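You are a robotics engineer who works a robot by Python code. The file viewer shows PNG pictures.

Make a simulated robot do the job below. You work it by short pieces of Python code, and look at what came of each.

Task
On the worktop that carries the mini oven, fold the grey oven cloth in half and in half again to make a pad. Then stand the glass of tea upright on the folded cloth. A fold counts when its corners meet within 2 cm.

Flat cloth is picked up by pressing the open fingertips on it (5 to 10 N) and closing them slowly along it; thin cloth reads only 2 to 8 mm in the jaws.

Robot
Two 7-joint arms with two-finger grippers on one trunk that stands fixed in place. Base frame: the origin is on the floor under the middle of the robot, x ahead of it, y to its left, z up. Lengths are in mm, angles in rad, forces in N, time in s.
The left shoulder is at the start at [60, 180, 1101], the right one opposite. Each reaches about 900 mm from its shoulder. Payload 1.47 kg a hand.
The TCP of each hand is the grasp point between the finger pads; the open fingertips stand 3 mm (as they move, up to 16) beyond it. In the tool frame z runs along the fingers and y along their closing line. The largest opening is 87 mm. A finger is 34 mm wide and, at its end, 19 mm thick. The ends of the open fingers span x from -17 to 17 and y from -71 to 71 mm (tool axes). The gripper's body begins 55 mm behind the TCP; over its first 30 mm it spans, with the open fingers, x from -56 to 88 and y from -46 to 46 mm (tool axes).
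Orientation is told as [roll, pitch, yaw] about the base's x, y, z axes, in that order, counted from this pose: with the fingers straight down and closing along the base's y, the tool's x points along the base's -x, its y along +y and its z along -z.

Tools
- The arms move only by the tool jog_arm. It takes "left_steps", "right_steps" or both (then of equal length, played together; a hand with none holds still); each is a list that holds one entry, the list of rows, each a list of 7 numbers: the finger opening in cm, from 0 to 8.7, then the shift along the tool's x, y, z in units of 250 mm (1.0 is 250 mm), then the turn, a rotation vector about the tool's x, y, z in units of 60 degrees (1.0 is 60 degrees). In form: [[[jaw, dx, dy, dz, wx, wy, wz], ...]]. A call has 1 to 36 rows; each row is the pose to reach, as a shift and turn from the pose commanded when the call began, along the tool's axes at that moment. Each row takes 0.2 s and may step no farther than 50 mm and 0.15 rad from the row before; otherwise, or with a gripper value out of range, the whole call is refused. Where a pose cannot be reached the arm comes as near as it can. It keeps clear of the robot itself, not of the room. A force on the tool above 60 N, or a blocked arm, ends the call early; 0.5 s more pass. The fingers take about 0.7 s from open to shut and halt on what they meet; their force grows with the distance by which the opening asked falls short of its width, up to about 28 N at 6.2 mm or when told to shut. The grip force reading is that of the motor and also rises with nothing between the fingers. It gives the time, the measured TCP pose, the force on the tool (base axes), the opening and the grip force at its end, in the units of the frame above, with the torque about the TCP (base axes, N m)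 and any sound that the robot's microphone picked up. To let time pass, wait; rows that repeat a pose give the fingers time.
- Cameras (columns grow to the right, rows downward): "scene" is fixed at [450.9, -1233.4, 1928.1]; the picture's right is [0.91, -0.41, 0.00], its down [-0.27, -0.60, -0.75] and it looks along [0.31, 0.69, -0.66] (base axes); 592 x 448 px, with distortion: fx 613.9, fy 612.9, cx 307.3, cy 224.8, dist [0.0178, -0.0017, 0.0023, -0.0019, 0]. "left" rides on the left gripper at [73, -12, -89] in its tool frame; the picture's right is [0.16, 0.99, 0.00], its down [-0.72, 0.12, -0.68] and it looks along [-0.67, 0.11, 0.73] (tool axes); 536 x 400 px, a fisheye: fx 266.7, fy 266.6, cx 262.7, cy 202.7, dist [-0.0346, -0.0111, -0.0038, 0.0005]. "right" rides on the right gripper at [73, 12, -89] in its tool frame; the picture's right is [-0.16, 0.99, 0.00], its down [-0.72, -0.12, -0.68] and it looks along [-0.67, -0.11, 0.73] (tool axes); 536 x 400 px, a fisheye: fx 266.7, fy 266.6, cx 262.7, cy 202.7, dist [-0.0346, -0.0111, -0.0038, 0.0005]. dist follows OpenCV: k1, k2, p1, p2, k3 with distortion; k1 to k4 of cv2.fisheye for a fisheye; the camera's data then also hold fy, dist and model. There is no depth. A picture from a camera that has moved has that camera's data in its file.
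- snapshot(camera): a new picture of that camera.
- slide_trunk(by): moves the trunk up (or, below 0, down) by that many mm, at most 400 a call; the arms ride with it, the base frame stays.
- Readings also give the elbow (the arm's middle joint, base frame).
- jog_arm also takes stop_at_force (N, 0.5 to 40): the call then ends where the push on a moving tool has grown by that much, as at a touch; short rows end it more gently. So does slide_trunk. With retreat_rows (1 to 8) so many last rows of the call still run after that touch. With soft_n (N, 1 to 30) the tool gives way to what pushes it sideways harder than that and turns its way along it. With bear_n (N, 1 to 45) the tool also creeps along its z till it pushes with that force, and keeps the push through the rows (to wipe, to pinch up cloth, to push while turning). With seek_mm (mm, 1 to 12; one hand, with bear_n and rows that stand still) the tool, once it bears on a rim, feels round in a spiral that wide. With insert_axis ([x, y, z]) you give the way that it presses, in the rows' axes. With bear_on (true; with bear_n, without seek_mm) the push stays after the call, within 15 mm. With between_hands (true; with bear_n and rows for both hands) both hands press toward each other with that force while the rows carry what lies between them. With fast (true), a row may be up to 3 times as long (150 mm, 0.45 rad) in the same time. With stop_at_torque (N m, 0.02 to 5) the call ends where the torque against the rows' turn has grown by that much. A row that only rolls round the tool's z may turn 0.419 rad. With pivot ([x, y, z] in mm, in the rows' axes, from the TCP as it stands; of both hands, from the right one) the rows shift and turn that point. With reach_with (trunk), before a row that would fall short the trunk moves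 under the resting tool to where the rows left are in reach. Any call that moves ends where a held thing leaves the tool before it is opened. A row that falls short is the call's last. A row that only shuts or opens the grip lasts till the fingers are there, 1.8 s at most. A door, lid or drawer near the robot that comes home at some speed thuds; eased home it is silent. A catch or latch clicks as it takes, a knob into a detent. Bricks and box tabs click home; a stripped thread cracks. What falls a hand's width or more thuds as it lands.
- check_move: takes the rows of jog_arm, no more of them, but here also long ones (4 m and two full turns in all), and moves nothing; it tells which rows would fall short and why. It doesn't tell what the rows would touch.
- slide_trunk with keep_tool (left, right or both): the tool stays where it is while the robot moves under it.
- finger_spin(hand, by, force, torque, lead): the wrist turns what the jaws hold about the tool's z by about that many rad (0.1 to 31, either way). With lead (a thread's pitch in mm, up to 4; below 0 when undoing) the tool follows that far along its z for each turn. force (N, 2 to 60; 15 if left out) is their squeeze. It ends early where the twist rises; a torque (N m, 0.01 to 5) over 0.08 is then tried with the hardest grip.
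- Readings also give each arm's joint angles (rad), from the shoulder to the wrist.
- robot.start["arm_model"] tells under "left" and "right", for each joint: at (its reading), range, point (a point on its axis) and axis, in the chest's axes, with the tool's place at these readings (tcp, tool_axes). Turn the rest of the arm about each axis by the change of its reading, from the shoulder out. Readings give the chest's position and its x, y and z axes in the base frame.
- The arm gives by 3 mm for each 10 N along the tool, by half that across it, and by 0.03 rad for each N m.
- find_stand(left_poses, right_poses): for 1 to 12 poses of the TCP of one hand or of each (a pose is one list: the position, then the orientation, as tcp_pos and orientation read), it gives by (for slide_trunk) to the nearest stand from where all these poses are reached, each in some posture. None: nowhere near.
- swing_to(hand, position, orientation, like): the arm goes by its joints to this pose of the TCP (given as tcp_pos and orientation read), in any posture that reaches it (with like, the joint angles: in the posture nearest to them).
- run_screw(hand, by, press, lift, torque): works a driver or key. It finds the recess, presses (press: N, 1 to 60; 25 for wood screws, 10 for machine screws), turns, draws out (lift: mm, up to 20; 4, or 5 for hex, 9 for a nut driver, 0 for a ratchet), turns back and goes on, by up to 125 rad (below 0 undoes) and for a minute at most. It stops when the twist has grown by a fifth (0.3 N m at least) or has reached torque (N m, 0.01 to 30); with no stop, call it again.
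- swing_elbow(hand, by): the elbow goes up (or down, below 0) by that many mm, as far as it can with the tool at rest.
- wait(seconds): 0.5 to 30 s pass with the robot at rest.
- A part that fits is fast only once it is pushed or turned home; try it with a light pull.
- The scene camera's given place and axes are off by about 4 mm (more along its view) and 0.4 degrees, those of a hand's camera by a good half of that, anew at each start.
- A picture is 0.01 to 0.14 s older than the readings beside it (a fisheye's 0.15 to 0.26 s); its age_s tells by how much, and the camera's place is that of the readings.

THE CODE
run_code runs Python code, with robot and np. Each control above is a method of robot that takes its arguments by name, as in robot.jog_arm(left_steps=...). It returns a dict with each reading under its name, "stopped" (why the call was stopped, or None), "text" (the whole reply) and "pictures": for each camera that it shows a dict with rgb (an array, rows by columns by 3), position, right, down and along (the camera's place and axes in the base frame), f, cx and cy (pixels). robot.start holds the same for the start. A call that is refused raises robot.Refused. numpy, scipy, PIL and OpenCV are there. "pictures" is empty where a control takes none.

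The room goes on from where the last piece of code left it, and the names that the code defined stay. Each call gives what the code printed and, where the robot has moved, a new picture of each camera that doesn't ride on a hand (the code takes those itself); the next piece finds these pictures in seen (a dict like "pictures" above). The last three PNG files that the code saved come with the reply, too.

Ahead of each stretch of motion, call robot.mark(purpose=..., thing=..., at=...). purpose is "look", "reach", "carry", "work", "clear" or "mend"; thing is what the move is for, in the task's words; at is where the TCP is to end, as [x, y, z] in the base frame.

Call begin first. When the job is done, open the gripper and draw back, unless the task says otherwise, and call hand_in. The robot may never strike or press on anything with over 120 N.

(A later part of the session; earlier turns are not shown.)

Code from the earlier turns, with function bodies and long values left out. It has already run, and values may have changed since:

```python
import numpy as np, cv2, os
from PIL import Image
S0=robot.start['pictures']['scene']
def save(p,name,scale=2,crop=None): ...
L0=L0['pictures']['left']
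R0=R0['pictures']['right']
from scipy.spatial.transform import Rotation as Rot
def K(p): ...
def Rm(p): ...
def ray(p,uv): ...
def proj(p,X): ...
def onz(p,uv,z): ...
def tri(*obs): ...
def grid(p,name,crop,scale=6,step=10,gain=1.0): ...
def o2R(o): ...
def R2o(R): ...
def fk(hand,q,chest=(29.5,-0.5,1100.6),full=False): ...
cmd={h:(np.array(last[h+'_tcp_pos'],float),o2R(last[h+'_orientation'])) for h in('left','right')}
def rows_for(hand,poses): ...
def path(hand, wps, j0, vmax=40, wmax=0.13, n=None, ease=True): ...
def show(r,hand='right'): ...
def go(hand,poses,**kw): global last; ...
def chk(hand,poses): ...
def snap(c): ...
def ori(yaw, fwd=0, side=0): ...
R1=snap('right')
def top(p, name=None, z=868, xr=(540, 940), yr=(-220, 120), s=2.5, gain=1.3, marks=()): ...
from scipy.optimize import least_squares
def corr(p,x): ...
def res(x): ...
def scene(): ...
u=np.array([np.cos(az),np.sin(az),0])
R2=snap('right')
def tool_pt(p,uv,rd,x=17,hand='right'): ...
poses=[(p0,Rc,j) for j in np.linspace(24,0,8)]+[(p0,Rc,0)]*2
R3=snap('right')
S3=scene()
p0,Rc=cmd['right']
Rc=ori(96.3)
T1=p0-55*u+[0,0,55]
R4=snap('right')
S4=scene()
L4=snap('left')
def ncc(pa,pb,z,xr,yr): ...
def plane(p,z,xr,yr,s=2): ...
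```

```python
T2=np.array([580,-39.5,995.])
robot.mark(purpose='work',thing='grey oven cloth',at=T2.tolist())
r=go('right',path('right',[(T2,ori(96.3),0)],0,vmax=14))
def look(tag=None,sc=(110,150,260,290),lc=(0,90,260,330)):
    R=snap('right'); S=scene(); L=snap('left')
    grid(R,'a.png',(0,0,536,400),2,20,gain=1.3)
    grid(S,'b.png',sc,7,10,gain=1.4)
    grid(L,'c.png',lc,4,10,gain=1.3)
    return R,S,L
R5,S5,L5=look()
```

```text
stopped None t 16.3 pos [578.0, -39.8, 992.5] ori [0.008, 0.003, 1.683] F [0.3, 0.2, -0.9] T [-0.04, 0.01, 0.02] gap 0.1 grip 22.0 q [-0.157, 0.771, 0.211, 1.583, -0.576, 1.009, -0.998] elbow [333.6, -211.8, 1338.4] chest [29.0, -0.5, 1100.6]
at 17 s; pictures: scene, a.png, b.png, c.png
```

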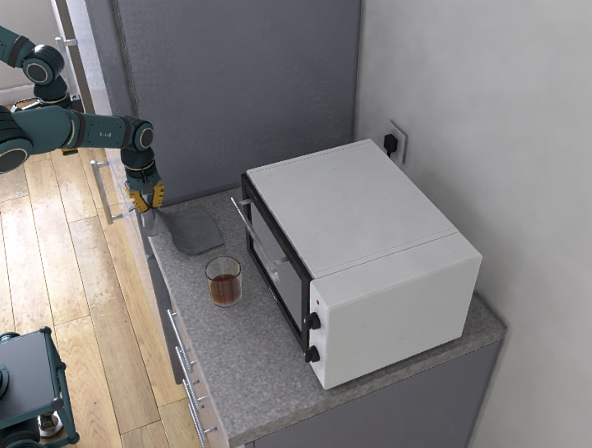

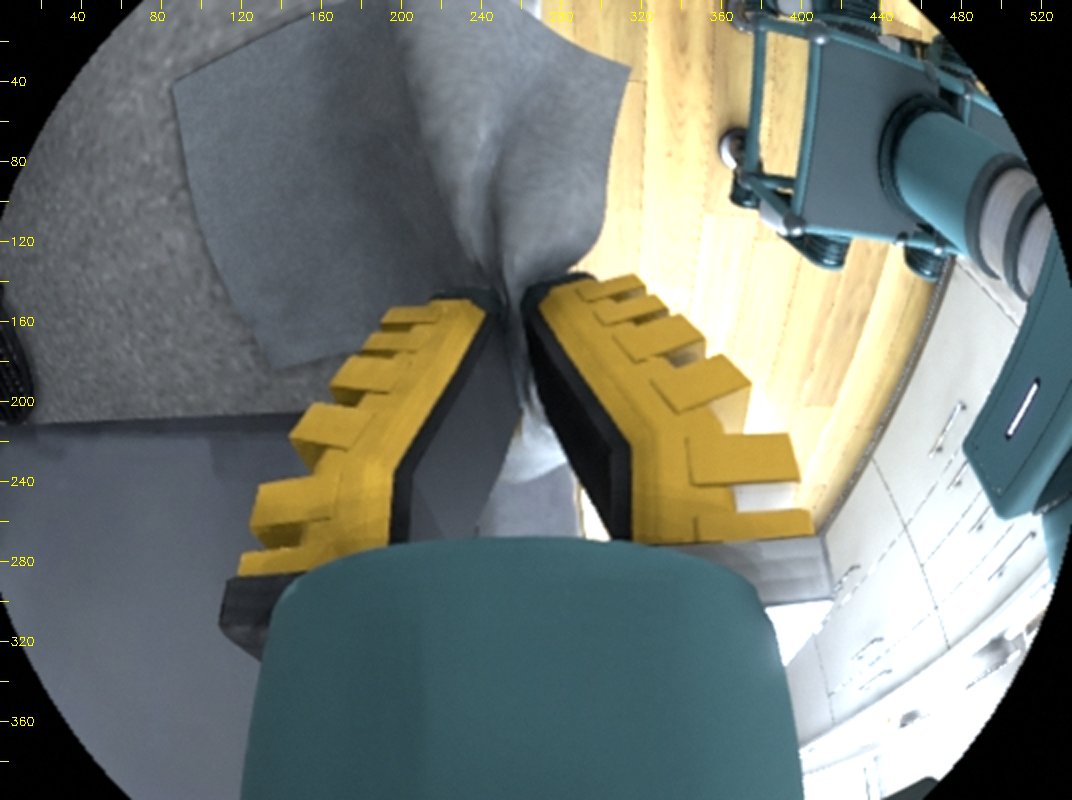

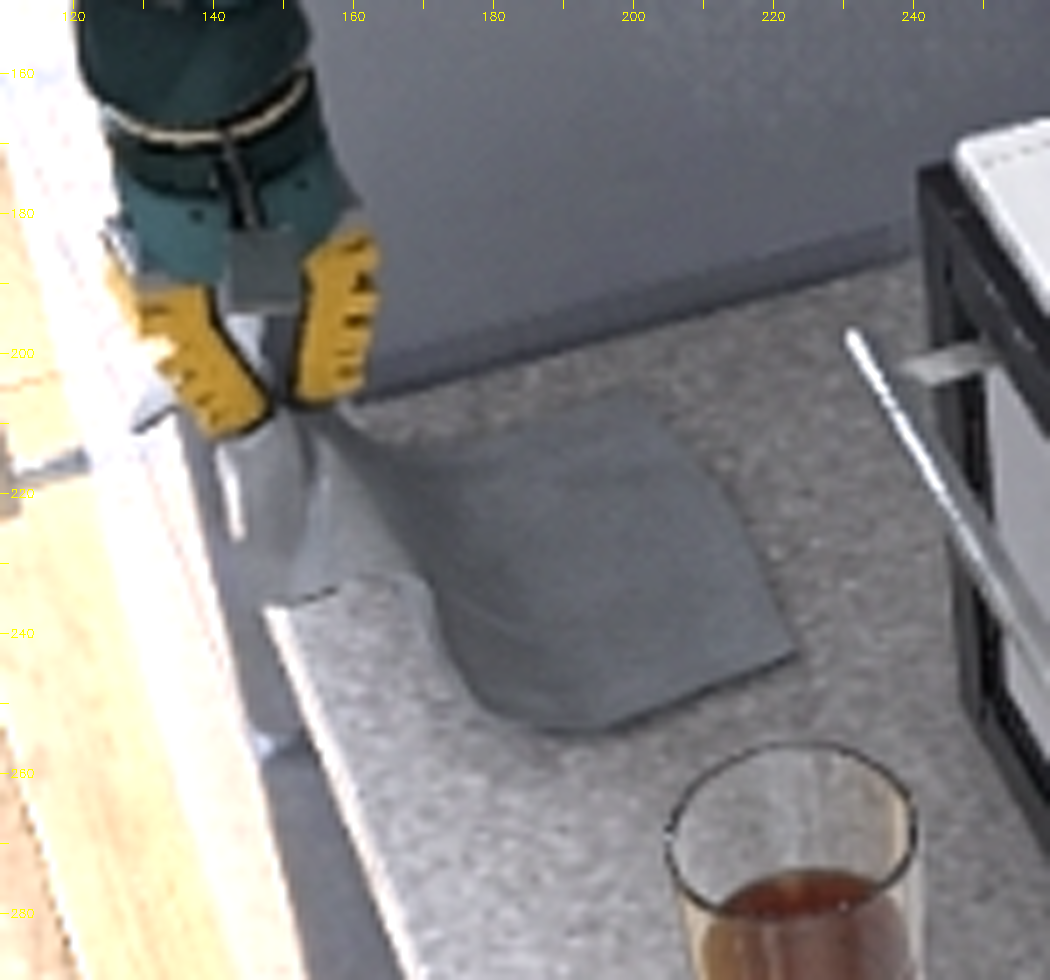

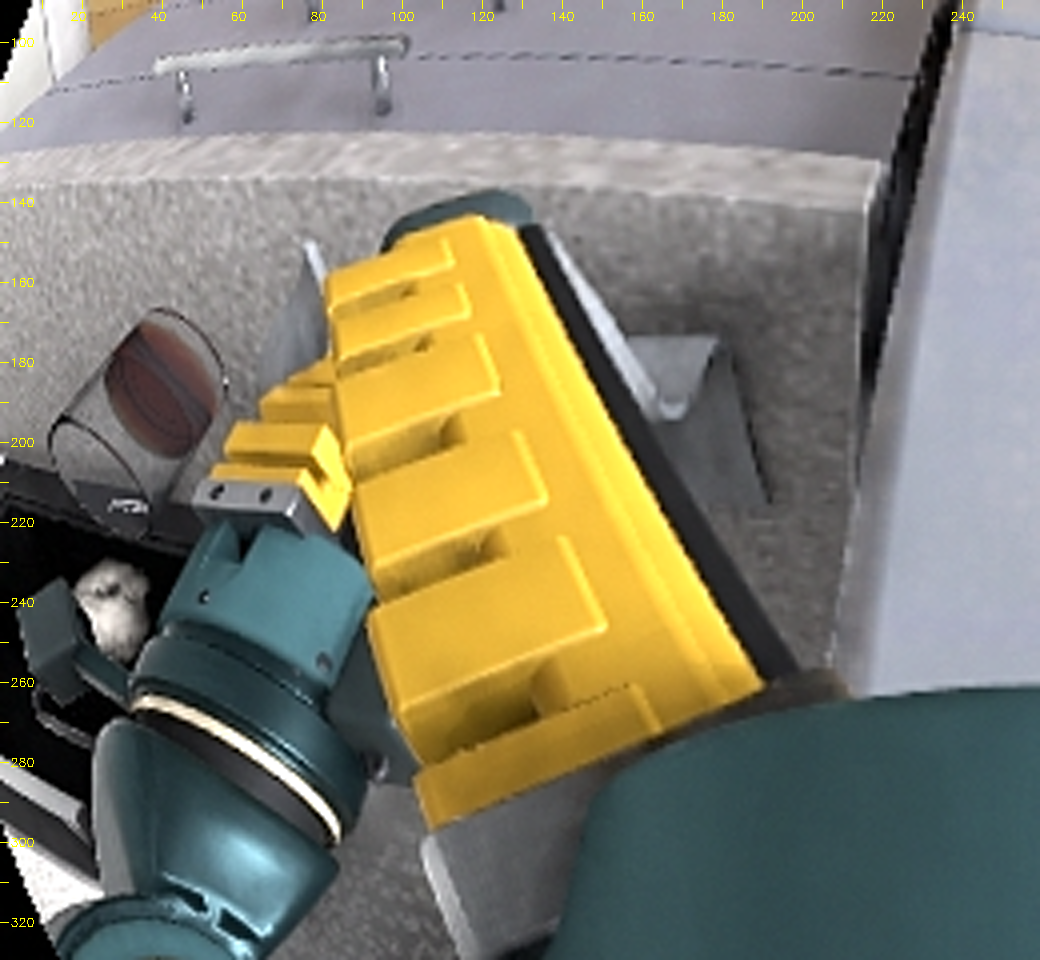

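```python
import time
def raw_scene(): return S0
# (picture, camera) observations; flat=True for points on the worktop (offset above it)
obs=[([(S0,'s',(140.6,213.2)),(L0,'l',(216,141.5)),(R0,'r',(485,137.3)),(R1,'r',(293,198.3))],0),
([(S0,'s',(153.3,221)),(L0,'l',(184,151.2)),(R0,'r',(469,148)),(R1,'r',(272,168.5))],1.5),
([(S0,'s',(222.3,267.7)),(L0,'l',(24,208.5)),(R0,'r',(292,250.5))],None),
([(S0,'s',(229.5,438.5)),(R0,'r',(91,186))],0),
([(R4,'r',(319,39)),(L4,'l',(97,123)),(S0,'s',(144.5,255))],None),
([(R4,'r',(87.5,228.5)),(L4,'l',(196.5,231)),(S0,'s',(213,200))],1.5),
([(R4,'r',(15,90)),(S0,'s',(239,236))],1.5),
([(R5,'r',(85.5,41.5)),(S0,'s',(223.3,242.7))],1.5),
([(R5,'r',(137.5,183.5)),(L5,'l',(192.5,215.5))],1.5),
([(R5,'r',(314,33)),(L5,'l',(76,149.5)),(S0,'s',(146.5,236.5))],None)]
edge=[(R1,'r',(296,10)),(R2,'r',(386,10)),(R3,'r',(398,10)),(R3,'r',(391,80)),(L0,'l',(60,133.5)),(R0,'r',(300,149.5))]
def corr_h(p,x):
    q=dict(p); M=Rm(p).T; M2=M@Rot.from_rotvec(x[:3]).as_matrix()
    q['right'],q['down'],q['along']=M2.T; q['position']=np.array(p['position'])+M@x[3:]; return q
def cc(p,c,x): return corr(p,x[:6]) if c=='s' else corr_h(p,x[6:12] if c=='l' else x[12:18])
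X0=[tri(*[(p,uv) for p,c,uv in o])[0] for o,_ in obs]
def res(x):
    r=[]; zw=x[18]; P=x[19:].reshape(-1,3)
    for (o,dz),X in zip(obs,P):
        for p,c,uv in o: r+=list((proj(cc(p,c,x),X)[0]-uv)/0.9)
        if dz is not None: r.append((X[2]-zw-dz)/0.7)
    a,b=P[0],P[3]
    for p,c,uv in edge:
        Q=onz(cc(p,c,x),uv,zw); r.append((Q[0]-(a[0]+(b[0]-a[0])*(Q[1]-a[1])/(b[1]-a[1])))/1.0)
    r+=list(x[:3]/0.007)+list(x[3:6]/5)
    for k in (6,12): r+=list(x[k:k+3]/0.005)+list(x[k+3:k+6]/2.5)
    r.append((zw-861)/3)
    return np.array(r)
sol=least_squares(res,np.r_[np.zeros(18),860,np.ravel(X0)],loss='soft_l1',x_scale='jac'); CX=sol.x
np.set_printoptions(suppress=True,precision=4,linewidth=160)
print(CX[:18].reshape(3,6),CX[18]); print(CX[19:].reshape(-1,3).round(1)); print(res(CX).round(1))
```

```text
[[-0.0055 -0.0006 -0.0021  0.7355 -1.1037 -1.1255]
 [-0.0002 -0.0013 -0.0017 -1.8659  1.7852  1.0576]
 [-0.0042  0.0026  0.0008  0.7213  0.4292  1.943 ]] 862.4078044892134
[[ 568.3   87.5  862. ]
 [ 590.5   43.5  863.9]
 [ 679.  -287.8  951.9]
 [ 571.7 -627.7  862.2]
 [ 539.3  -95.1  879.7]
 [ 763.4   59.7  864.1]
 [ 777.8 -109.7  864.1]
 [ 731.  -117.1  864. ]
 [ 720.5   52.9  863.9]
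 [ 546.9  -97.3  940.6]]
[-0.1  0.1 -0.8  0.6  0.6 -0.1  0.2  0.4 -0.5 -0.7 -0.7  1.5  1.5 -0.8  0.5  0.7 -0.9  0.  -0.1  1.4 -0.1 -0.4  0.5  0.8  0.2 -0.9 -1.1  0.  -0.3 -0.1  0.1
 -0.3 -0.2  0.1  0.2  0.1 -0.1  0.2 -0.8  1.  -0.4  0.3  0.6  0.   1.   0.3  0.3  0.   0.1  0.1  0.6  0.1 -0.4  0.3 -0.  -1.4  0.  -0.3  0.  -0.3 -0.2 -3.2
 -0.1  0.8 -1.  -0.2  0.4 -0.6  0.5 -0.8 -0.1 -0.3  0.1 -0.2 -0.2 -0.  -0.3 -0.3 -0.7  0.7  0.4 -0.8  0.5  0.2  0.3  0.2  0.8  0.5]
at 17 s; pictures: none, as the robot has not moved
```

```python
ZW=862.4; ZC=864
_snap=lambda c: robot.snapshot(camera=c)['pictures'][c]
def snap(c): return cc(_snap(c),c[0],CX)
def scene(): return snap('scene')
R1c=cc(R1,'r',CX); S0c=cc(S0,'s',CX)
c0=np.array([onz(R1c,(272,168.5),ZC),onz(S0c,(177,258.5),ZC),onz(R1c,(24.5,91),ZC),onz(R1c,(79.5,198.5),ZC)]); print(c0.round(1),np.linalg.norm(c0-np.roll(c0,1,0),axis=1))
from scipy.optimize import minimize
def elastica(Lm,Lg,grip,th0,N=56,H=None,floor2=None):
    # strip from its fixed far end (x=0,z=0) running to -x; angles th; end held at grip=(x,z) (x None: free, with pull H)
    ds=Lm/N
    def f(th):
        c,s=np.cos(th),np.sin(th); x=np.cumsum(-c)*ds; z=np.cumsum(s)*ds
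        d=np.diff(np.r_[0,th]); E=0.5*Lg**3*np.sum(d*d)/ds+np.sum(z)*ds
        g=Lg**3/ds*(d-np.r_[d[1:],0]); gz=np.full(N,ds); gx=np.zeros(N)
        fl=np.where(np.arange(N)>N*0.55,floor2 or 0,0); pen=np.minimum(z-fl,0); E+=100*np.sum(pen**2); gz+=200*pen
        k=200; E+=k*(z[-1]-grip[1])**2; gz[-1]+=2*k*(z[-1]-grip[1])
        if grip[0] is not None: E+=k*(x[-1]-grip[0])**2; gx[-1]+=2*k*(x[-1]-grip[0])
        elif H: E-=H*x[-1]; gx[-1]-=H
        g=g+np.cumsum(gz[::-1])[::-1]*c*ds+np.cumsum(gx[::-1])[::-1]*s*ds
        return E,g
    o=minimize(f,th0,jac=True,method='L-BFGS-B',options=dict(maxiter=20000,maxfun=40000,ftol=1e-14,gtol=1e-7)); th=o.x
    x=np.cumsum(-np.cos(th))*ds; z=np.cumsum(np.sin(th))*ds
    return th,x,z,(-400*(x[-1]-grip[0]) if grip[0] is not None else H)
import matplotlib; matplotlib.use('Agg')
```

```text
[[ 591.2   44.4  864. ]
 [ 609.9 -122.2  864. ]
 [ 863.5  -93.1  864. ]
 [ 842.6   73.   864. ]] [252.986  167.6729 255.3012 167.4302]
Traceback (most recent call last):
  File "code17", line 25, in <module>
    import matplotlib; matplotlib.use('Agg')
    ^^^^^^^^^^^^^^^^^
ModuleNotFoundError: No module named 'matplotlib'
at 17 s; pictures: none, as the robot has not moved
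```

```python
def draw(curves,name,xr=(-200,40),zr=(-10,160),s=4):
    im=np.full((int((zr[1]-zr[0])*s),int((xr[1]-xr[0])*s),3),255,np.uint8)
    for x in range(xr[0],xr[1],20): cv2.line(im,(int((x-xr[0])*s),0),(int((x-xr[0])*s),im.shape[0]),(225,225,225),1); cv2.putText(im,str(x),(int((x-xr[0])*s),12),0,.4,(0,0,0))
    for z in range(0,zr[1],20): cv2.line(im,(0,int((zr[1]-z)*s)),(im.shape[1],int((zr[1]-z)*s)),(225,225,225),1)
    for x,z,c in curves: cv2.polylines(im,[np.stack([(x-xr[0])*s,(zr[1]-z)*s],1).astype(np.int32)],False,c,1,cv2.LINE_AA)
    Image.fromarray(im).save(name)
for Lg,nm in ((14,'a.png'),(22,'b.png')):
    th=np.linspace(0,1,56)**2*1.3; cur=[]
    for g in [(-150,115),(-125,122),(-100,116),(-80,100),(-62,78),(-50,55),(-42,32),(-38,10)]:
        th,x,z,H=elastica(220,Lg,g,th,floor2=2); cur.append((x,z,(200,0,0))); print(Lg,g,'H',round(H,1),'lying',round((z[:30]<0.5).sum()*220/56),'nose',x.min().round())
    draw(cur,nm)
```

```text
14 (-150, 115) H -35.3 lying 75 nose -150.0
14 (-125, 122) H -10.5 lying 82 nose -125.0
14 (-100, 116) H 6.9 lying 94 nose -111.0
14 (-80, 100) H 13.6 lying 106 nose -116.0
14 (-62, 78) H 10.0 lying 110 nose -117.0
14 (-50, 55) H -0.2 lying 102 nose -109.0
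14 (-42, 32) H 0.7 lying 110 nose -118.0
14 (-38, 10) H 1.6 lying 118 nose -124.0
22 (-150, 115) H -32.6 lying 71 nose -150.0
22 (-125, 122) H -6.9 lying 79 nose -125.0
22 (-100, 116) H 12.1 lying 90 nose -114.0
22 (-80, 100) H 20.5 lying 102 nose -119.0
22 (-62, 78) H 20.2 lying 110 nose -122.0
22 (-50, 55) H 14.3 lying 110 nose -123.0
22 (-42, 32) H 4.7 lying 110 nose -122.0
22 (-38, 10) H -0.6 lying 110 nose -121.0
at 17 s; pictures: a.png, b.png
```

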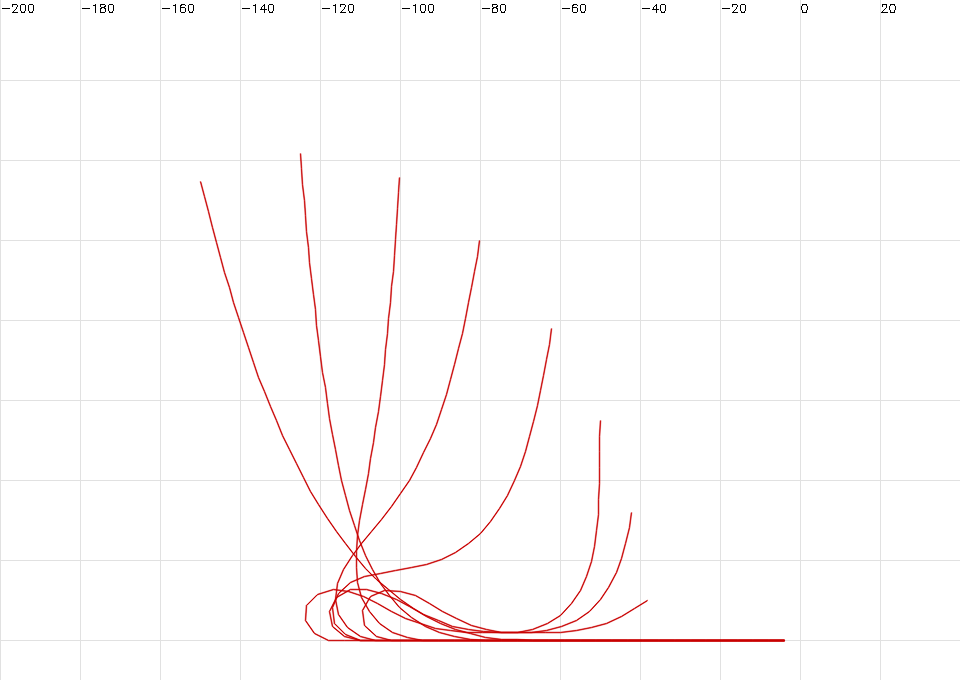

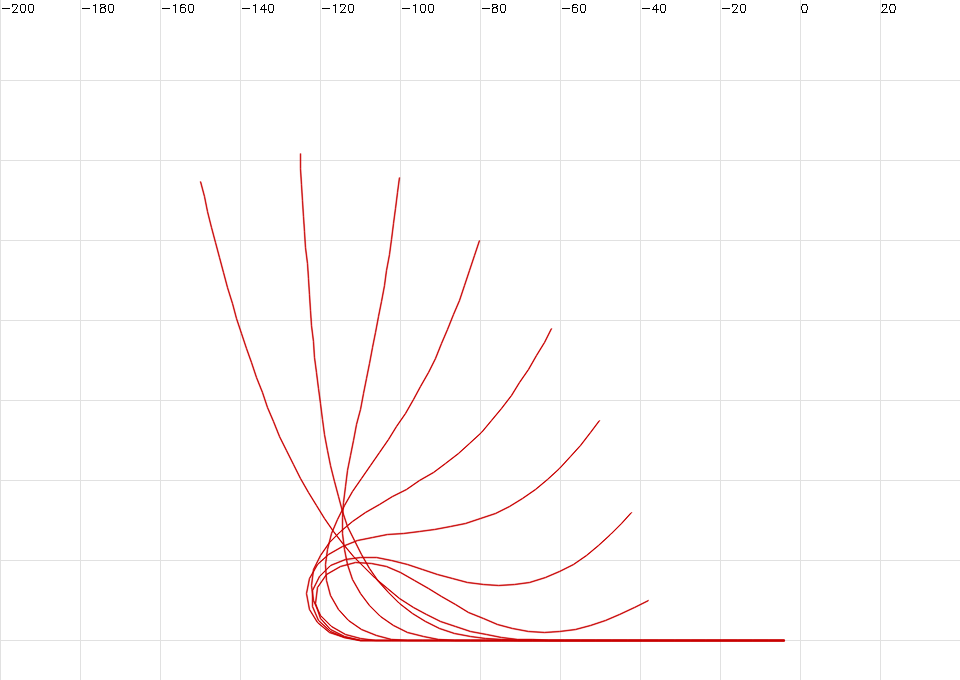

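```python
az=np.radians(5.0); u=np.array([np.cos(az),np.sin(az),0]); v=np.array([-u[1],u[0],0])
F=np.array([725.7,-32.1,878])+1.5*v
def W(dx,h): return F+dx*u+[0,0,h]
wp=[(W(-125,120),ori(96,0),0),(W(-100,114),ori(95.5,0),0),(W(-80,99),ori(95,0),0),(W(-62,77),ori(95,-1),0),(W(-50,54),ori(95,-2),0),(W(-43,32),ori(95,-3),0)]
ps=path('right',wp,0,vmax=14); print(len(ps)); c=chk('right',ps)
robot.mark(purpose='work',thing='grey oven cloth',at=wp[-1][0].tolist())
if 'every row' in c['text']:
    r=go('right',ps)
    R6,S6,L6=look(sc=(130,160,260,280))
```

```text
15
every row is in reach
stopped None t 19.9 pos [682.7, -35.8, 906.6] ori [0.051, -0.004, 1.663] F [0.6, 1.0, -0.5] T [-0.02, -0.01, -0.02] gap 0.1 grip 22.0 q [-0.12, 1.171, 0.194, 1.018, -0.562, 1.159, -1.166] elbow [406.4, -171.3, 1219.1] chest [29.0, -0.5, 1100.6]
at 20 s; pictures: scene, a.png, b.png, c.png
```

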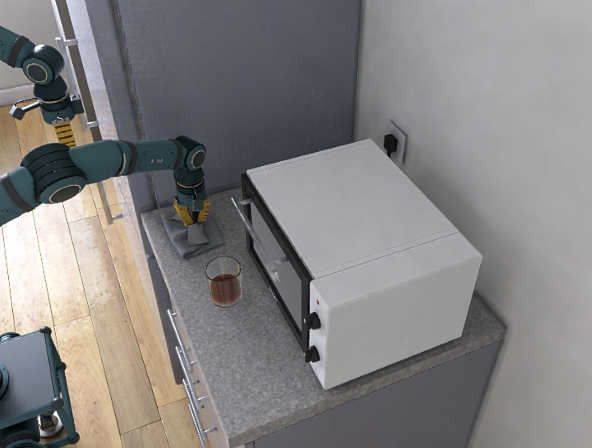

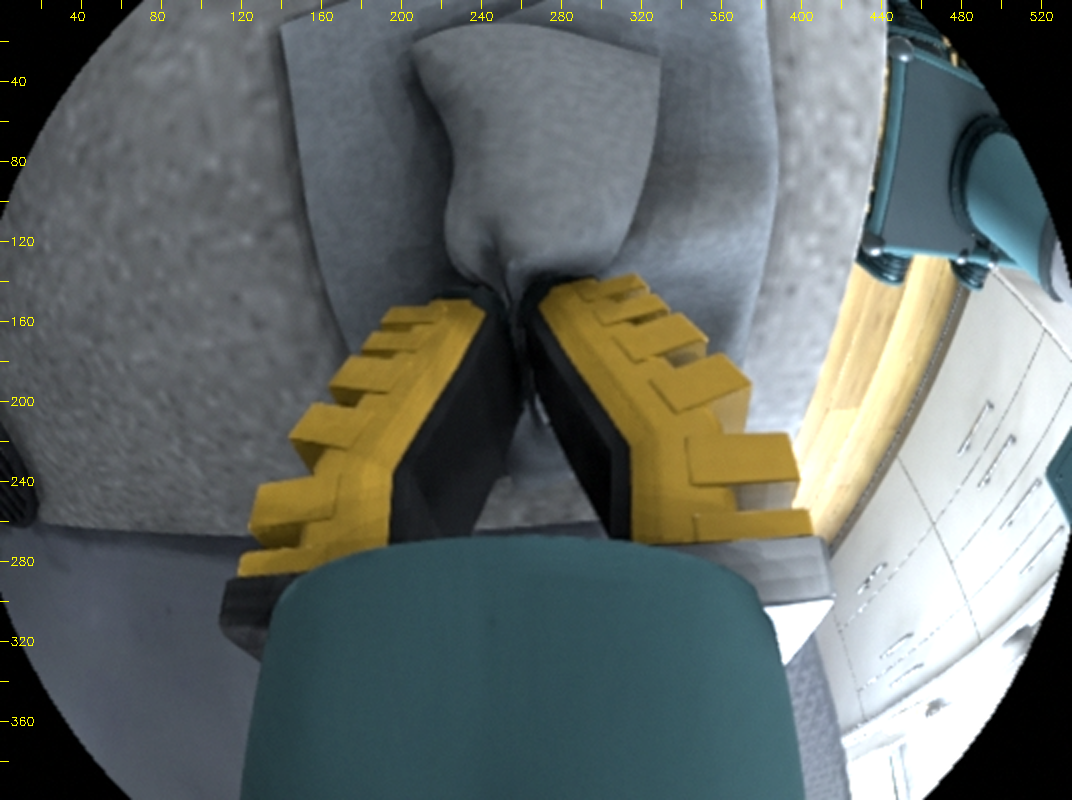

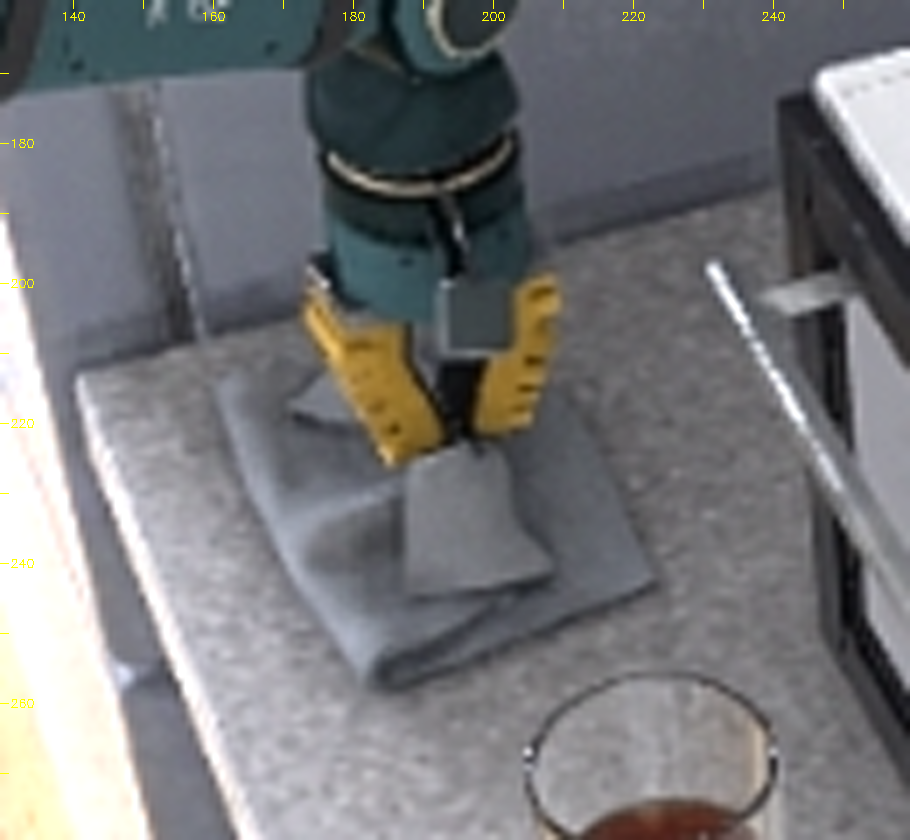

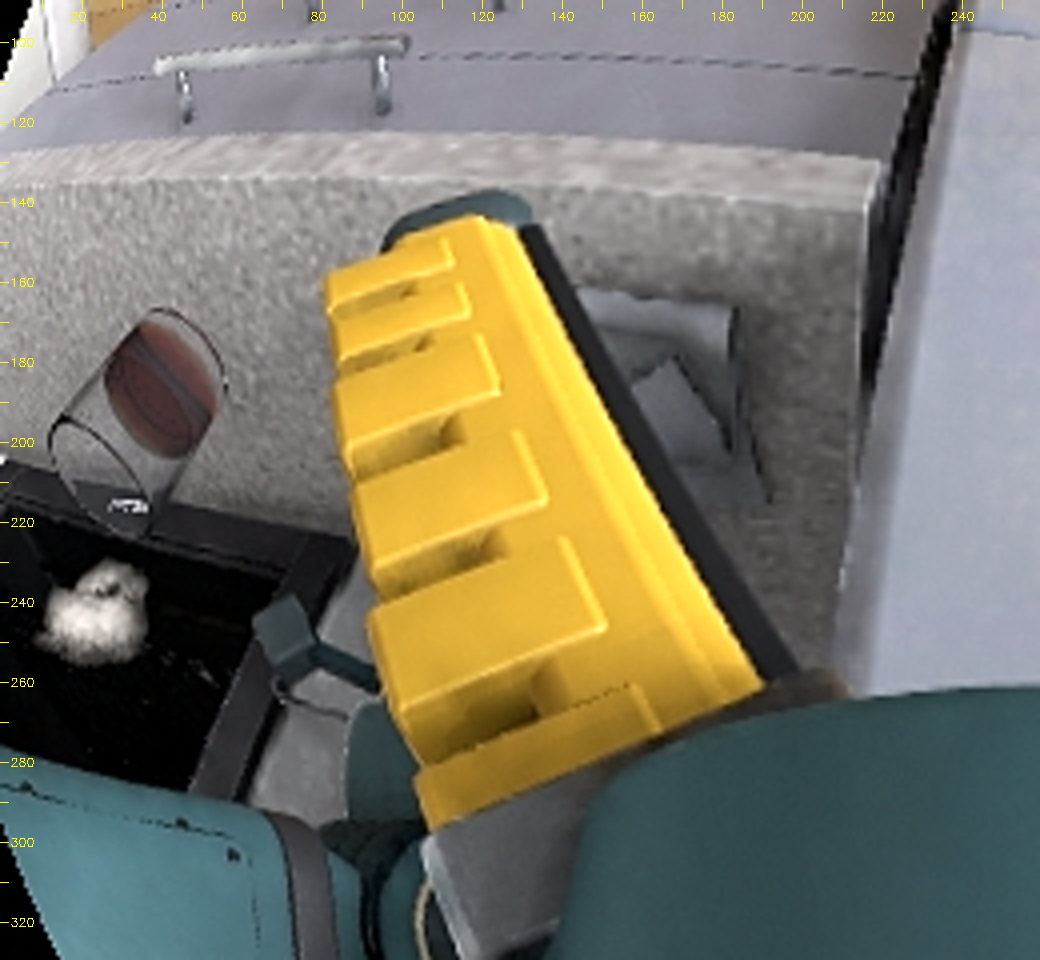

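```python
print('ear R corner',tri((R6,(329,29)),(S6,(187,245))))
print('ear R nose',tri((R6,(206,25)),(S6,(208.5,241.5))))
print('ear L corner',tri((L6,(167,179)),(S6,(170.5,218.5))))
print('ear L nose',onz(L6,(182,205),875))
print('far R',tri((R6,(140,13)),(S6,(223.3,242.7))))
print('crease R',onz(S6,(182,256),869),'crease L',onz(L6,(183,166),869),onz(S6,(160.5,214),869),'mid',onz(R6,(388,90),869))
top(R6,'a.png',z=870,xr=(560,780),yr=(-150,90),s=4); top(S6,'b.png',z=870,xr=(560,780),yr=(-150,90),s=4,gain=1.6)
grid(S6,'c.png',(160,215,230,265),14,10,gain=1.6)
```

```text
ear R corner (array([644.4, -97.1, 874.3]), [np.float64(0.7), np.float64(0.7)])
ear R nose (array([ 697.9, -102.3,  870.6]), [np.float64(0.7), np.float64(0.7)])
ear L corner (array([633. ,  15.6, 878. ]), [np.float64(0.7), np.float64(0.7)])
ear L nose [689.489   37.3167 875.    ]
far R (array([ 730.7, -116.9,  865.7]), [np.float64(0.3), np.float64(0.3)])
crease R [ 622.6117 -124.0138  869.    ] crease L [612.1869  40.5703 869.    ] [614.6905  54.4112 869.    ] mid [609.2727 -65.9333 869.    ]
at 20 s; pictures: a.png, b.png, c.png
```

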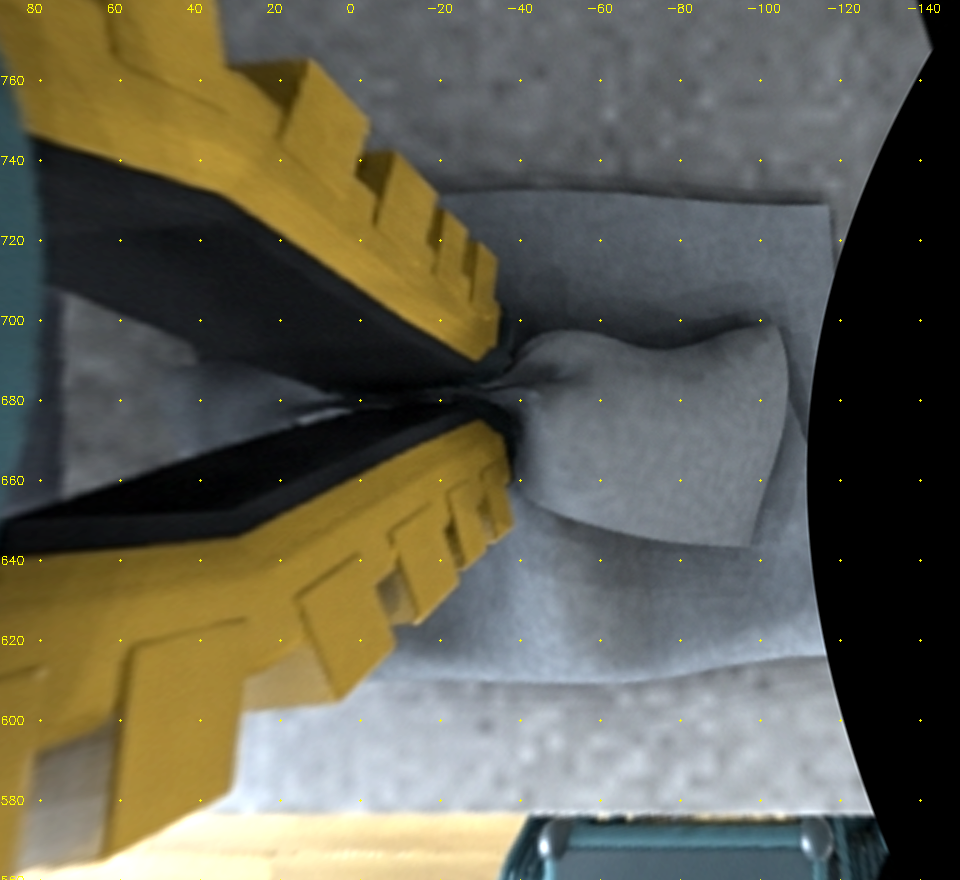

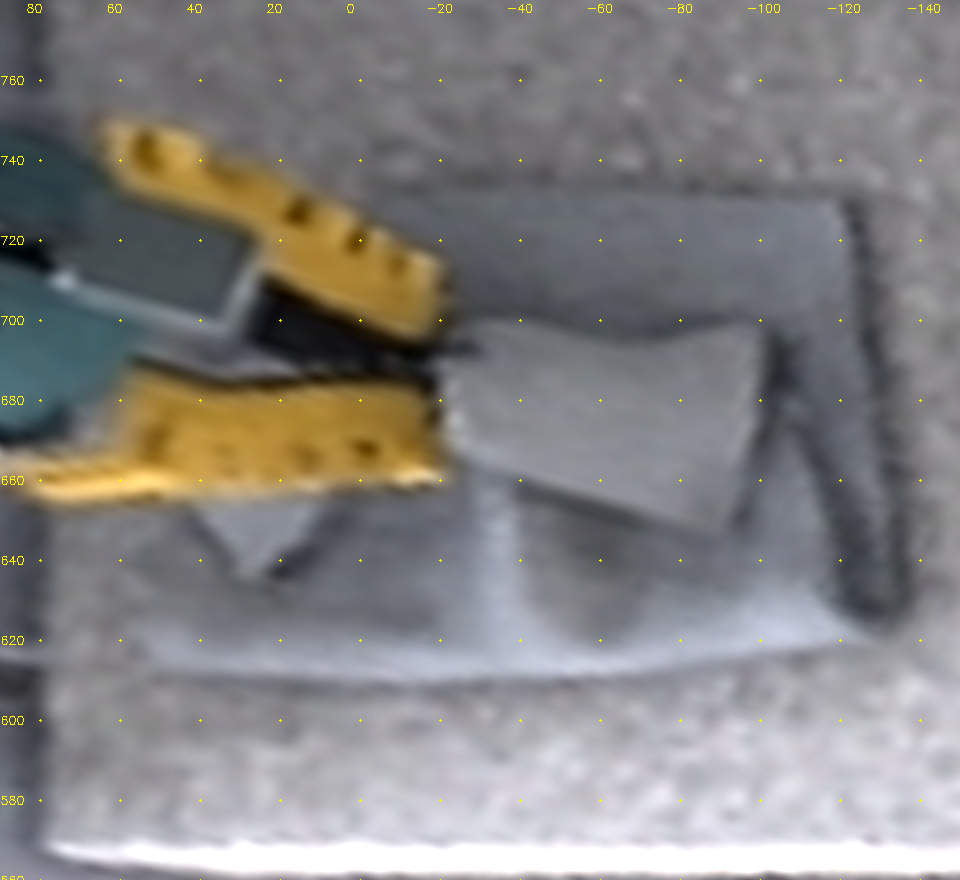

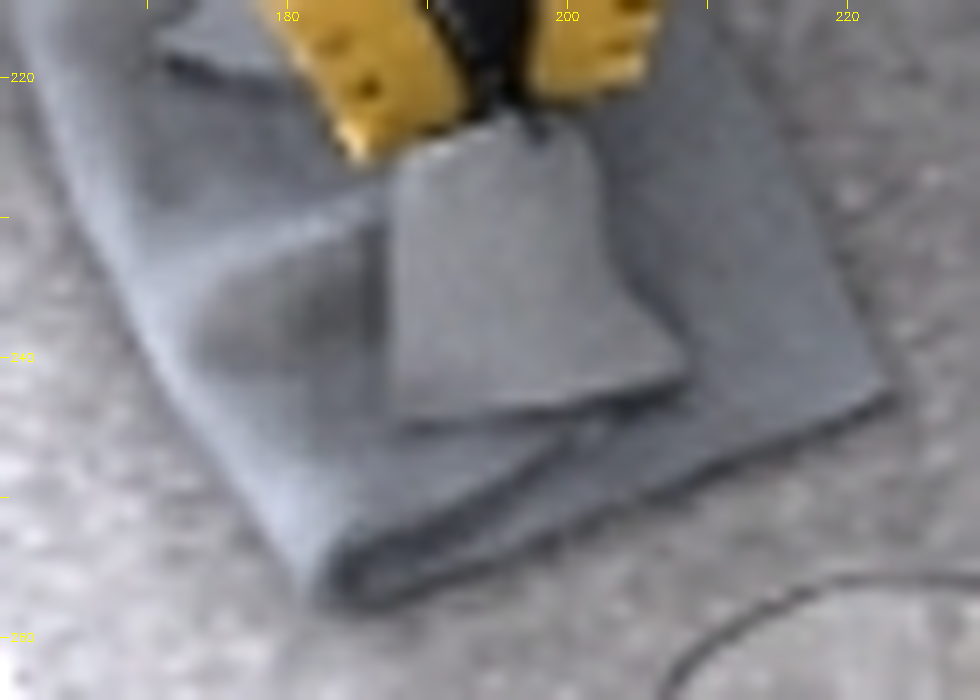

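```python
wp=[(np.array([665,-37,965.]),ori(94,0),0),(np.array([622,-39,1040.]),ori(92,0),0),(np.array([588,-40,1104.]),ori(90,0),0)]
ps=path('right',wp,0,vmax=20); print(len(ps)); c=chk('right',ps)
robot.mark(purpose='mend',thing='grey oven cloth',at=wp[-1][0].tolist())
if 'every row' in c['text']:
    r=go('right',ps)
    R7,S7,L7=look(sc=(100,130,240,280))
```

```text
15
every row is in reach
stopped None t 23.2 pos [587.6, -41.6, 1100.4] ori [0.001, 0.003, 1.576] F [-0.9, 0.0, -0.3] T [0.04, -0.03, 0.08] gap 0.1 grip 22.1 q [-0.213, 0.668, 0.225, 1.422, -0.489, 1.251, -0.976] elbow [307.9, -213.0, 1367.3] chest [28.9, -0.4, 1100.6]
at 25 s; pictures: scene, a.png, b.png, c.png
```

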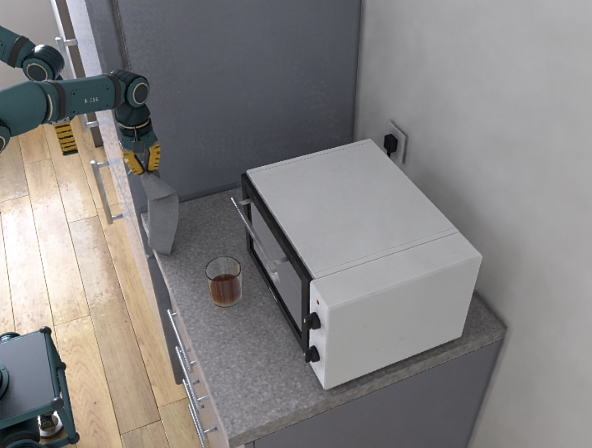

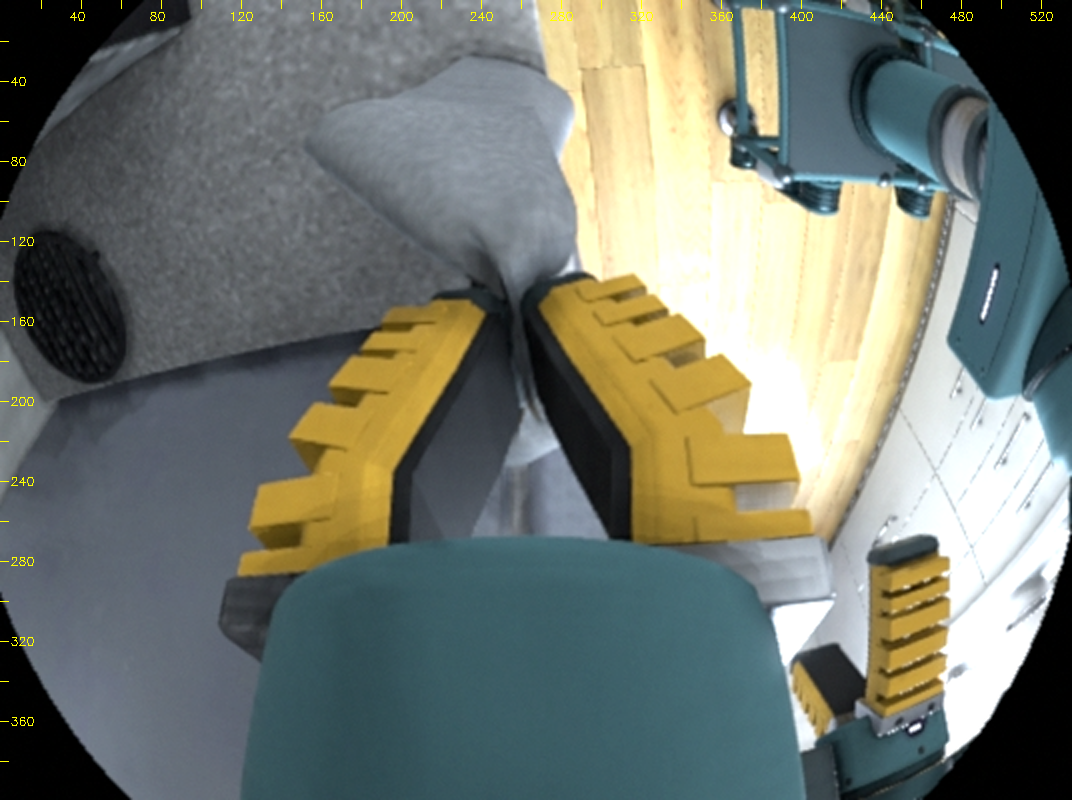

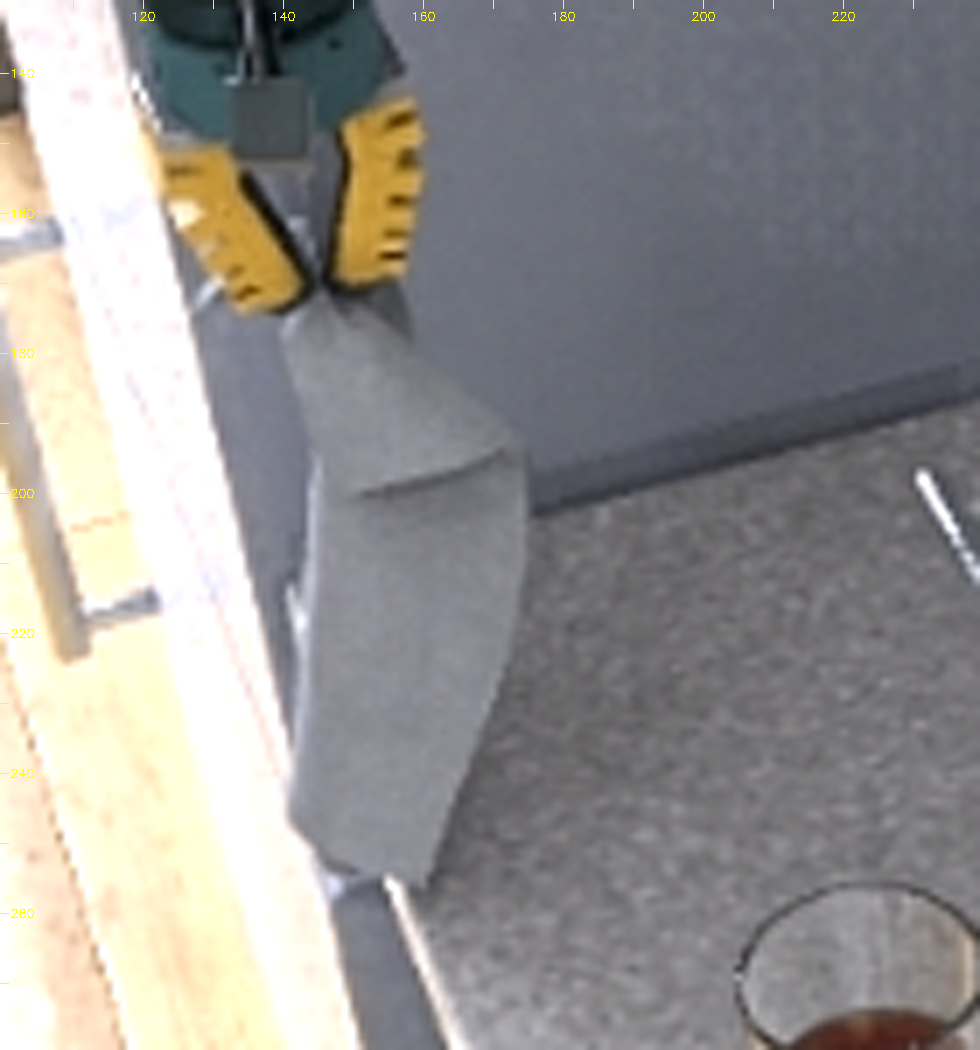

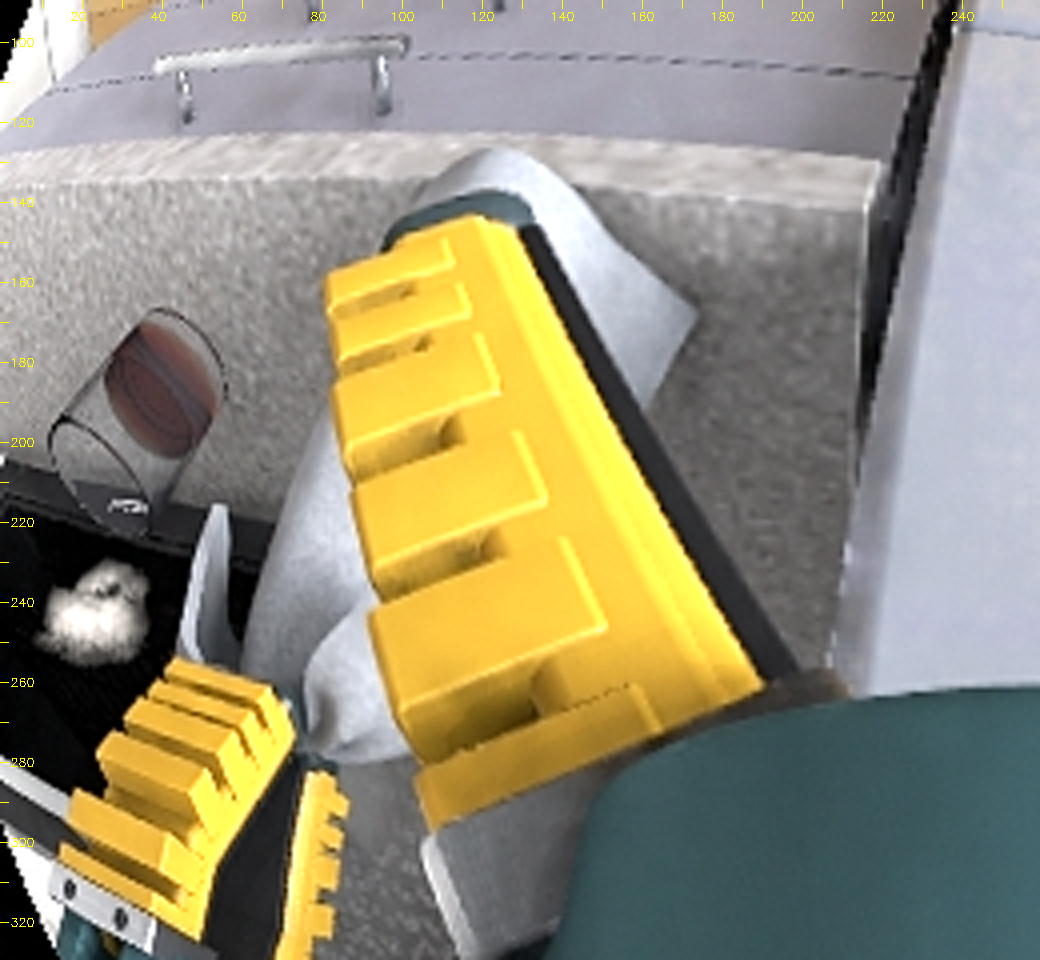

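```python
print('bottom right',tri((S7,(160.5,256)),(R7,(232,27))))
print('top right',tri((S7,(150,200.5)),(L7,(54,215.5))),tri((S7,(150,200.5)),(L7,(54,215.5)),(R7,(262,45))))
print('right nose',tri((S7,(174,193)),(R7,(152,71))))
print('bottom centre',tri((S7,(141,246)),(L7,(122,127)),(R7,(286,56))))
for z in (864,875,885): print(z,'bottom left',onz(L7,(174,168),z))
grid(R7,'a.png',(130,0,330,160),5,10,gain=1.5)
```

```text
bottom right (array([593.9, -93.2, 862.6]), [np.float64(18.3), np.float64(18.3)])
top right (array([ 579. ,  -87.7, 1031.7]), [np.float64(0.9), np.float64(0.9)]) (array([ 578.7,  -88.1, 1031.8]), [np.float64(1.2), np.float64(0.7), np.float64(0.7)])
right nose (array([ 639.4,  -90.5, 1040.5]), [np.float64(4.1), np.float64(4.1)])
bottom centre (array([547.5, -50.3, 873.9]), [np.float64(8.4), np.float64(2.6), np.float64(8.6)])
864 bottom left [621.5476  24.309  864.    ]
875 bottom left [613.1912  27.6935 875.    ]
885 bottom left [605.5944  30.7703 885.    ]
at 25 s; pictures: a.png
```

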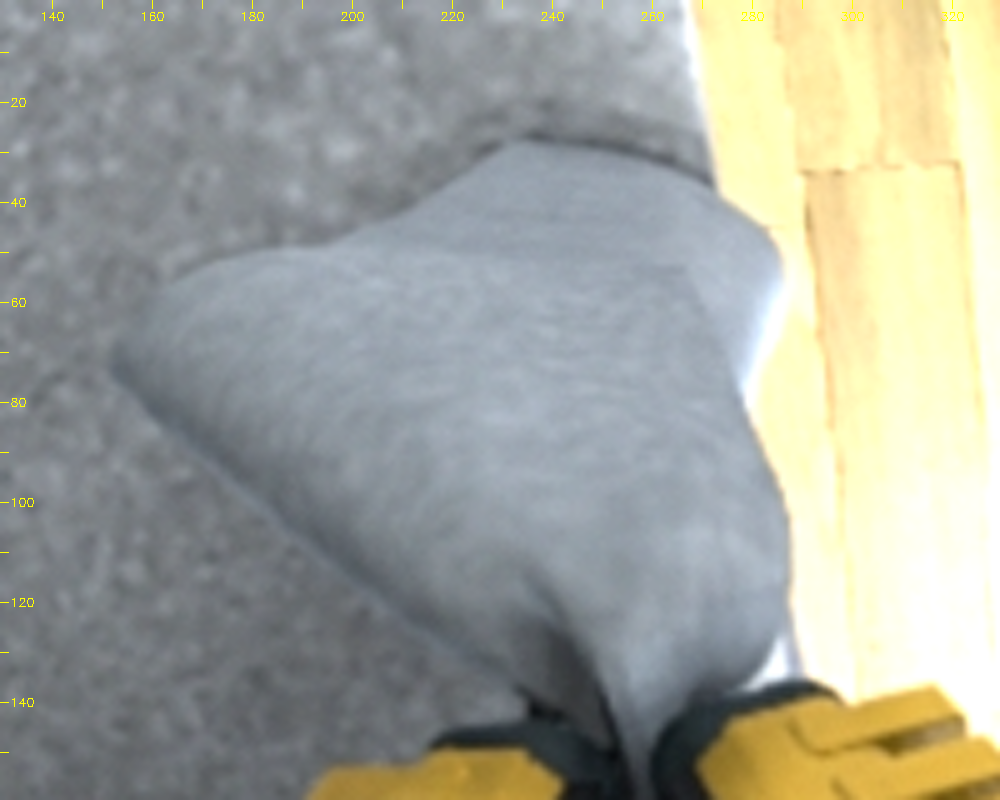

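```python
def Wp(x,h,y=-40): return np.array([x,y,878.+h])
wp=[(Wp(628,211),ori(90,3),0),(Wp(661,187),ori(90,6),0),(Wp(696,153),ori(90,10),0),(Wp(722,118),ori(90,12),0)]
ps=path('right',wp,0,vmax=16); print(len(ps)); c=chk('right',ps)
robot.mark(purpose='work',thing='grey oven cloth',at=wp[-1][0].tolist())
if 'every row' in c['text']:
    r=go('right',ps)
    R8,S8,L8=look(sc=(125,140,265,280))
```

```text
15
every row is in reach
stopped None t 32.4 pos [721.5, -39.7, 992.1] ori [-0.207, 0.006, 1.572] F [0.3, -0.4, 0.2] T [-0.02, -0.01, 0.03] gap 0.1 grip 21.4 q [-0.178, 1.03, 0.152, 1.052, -0.618, 1.031, -1.044] elbow [386.3, -173.8, 1268.4] chest [29.0, -0.5, 1100.6]
at 33 s; pictures: scene, a.png, b.png, c.png
```

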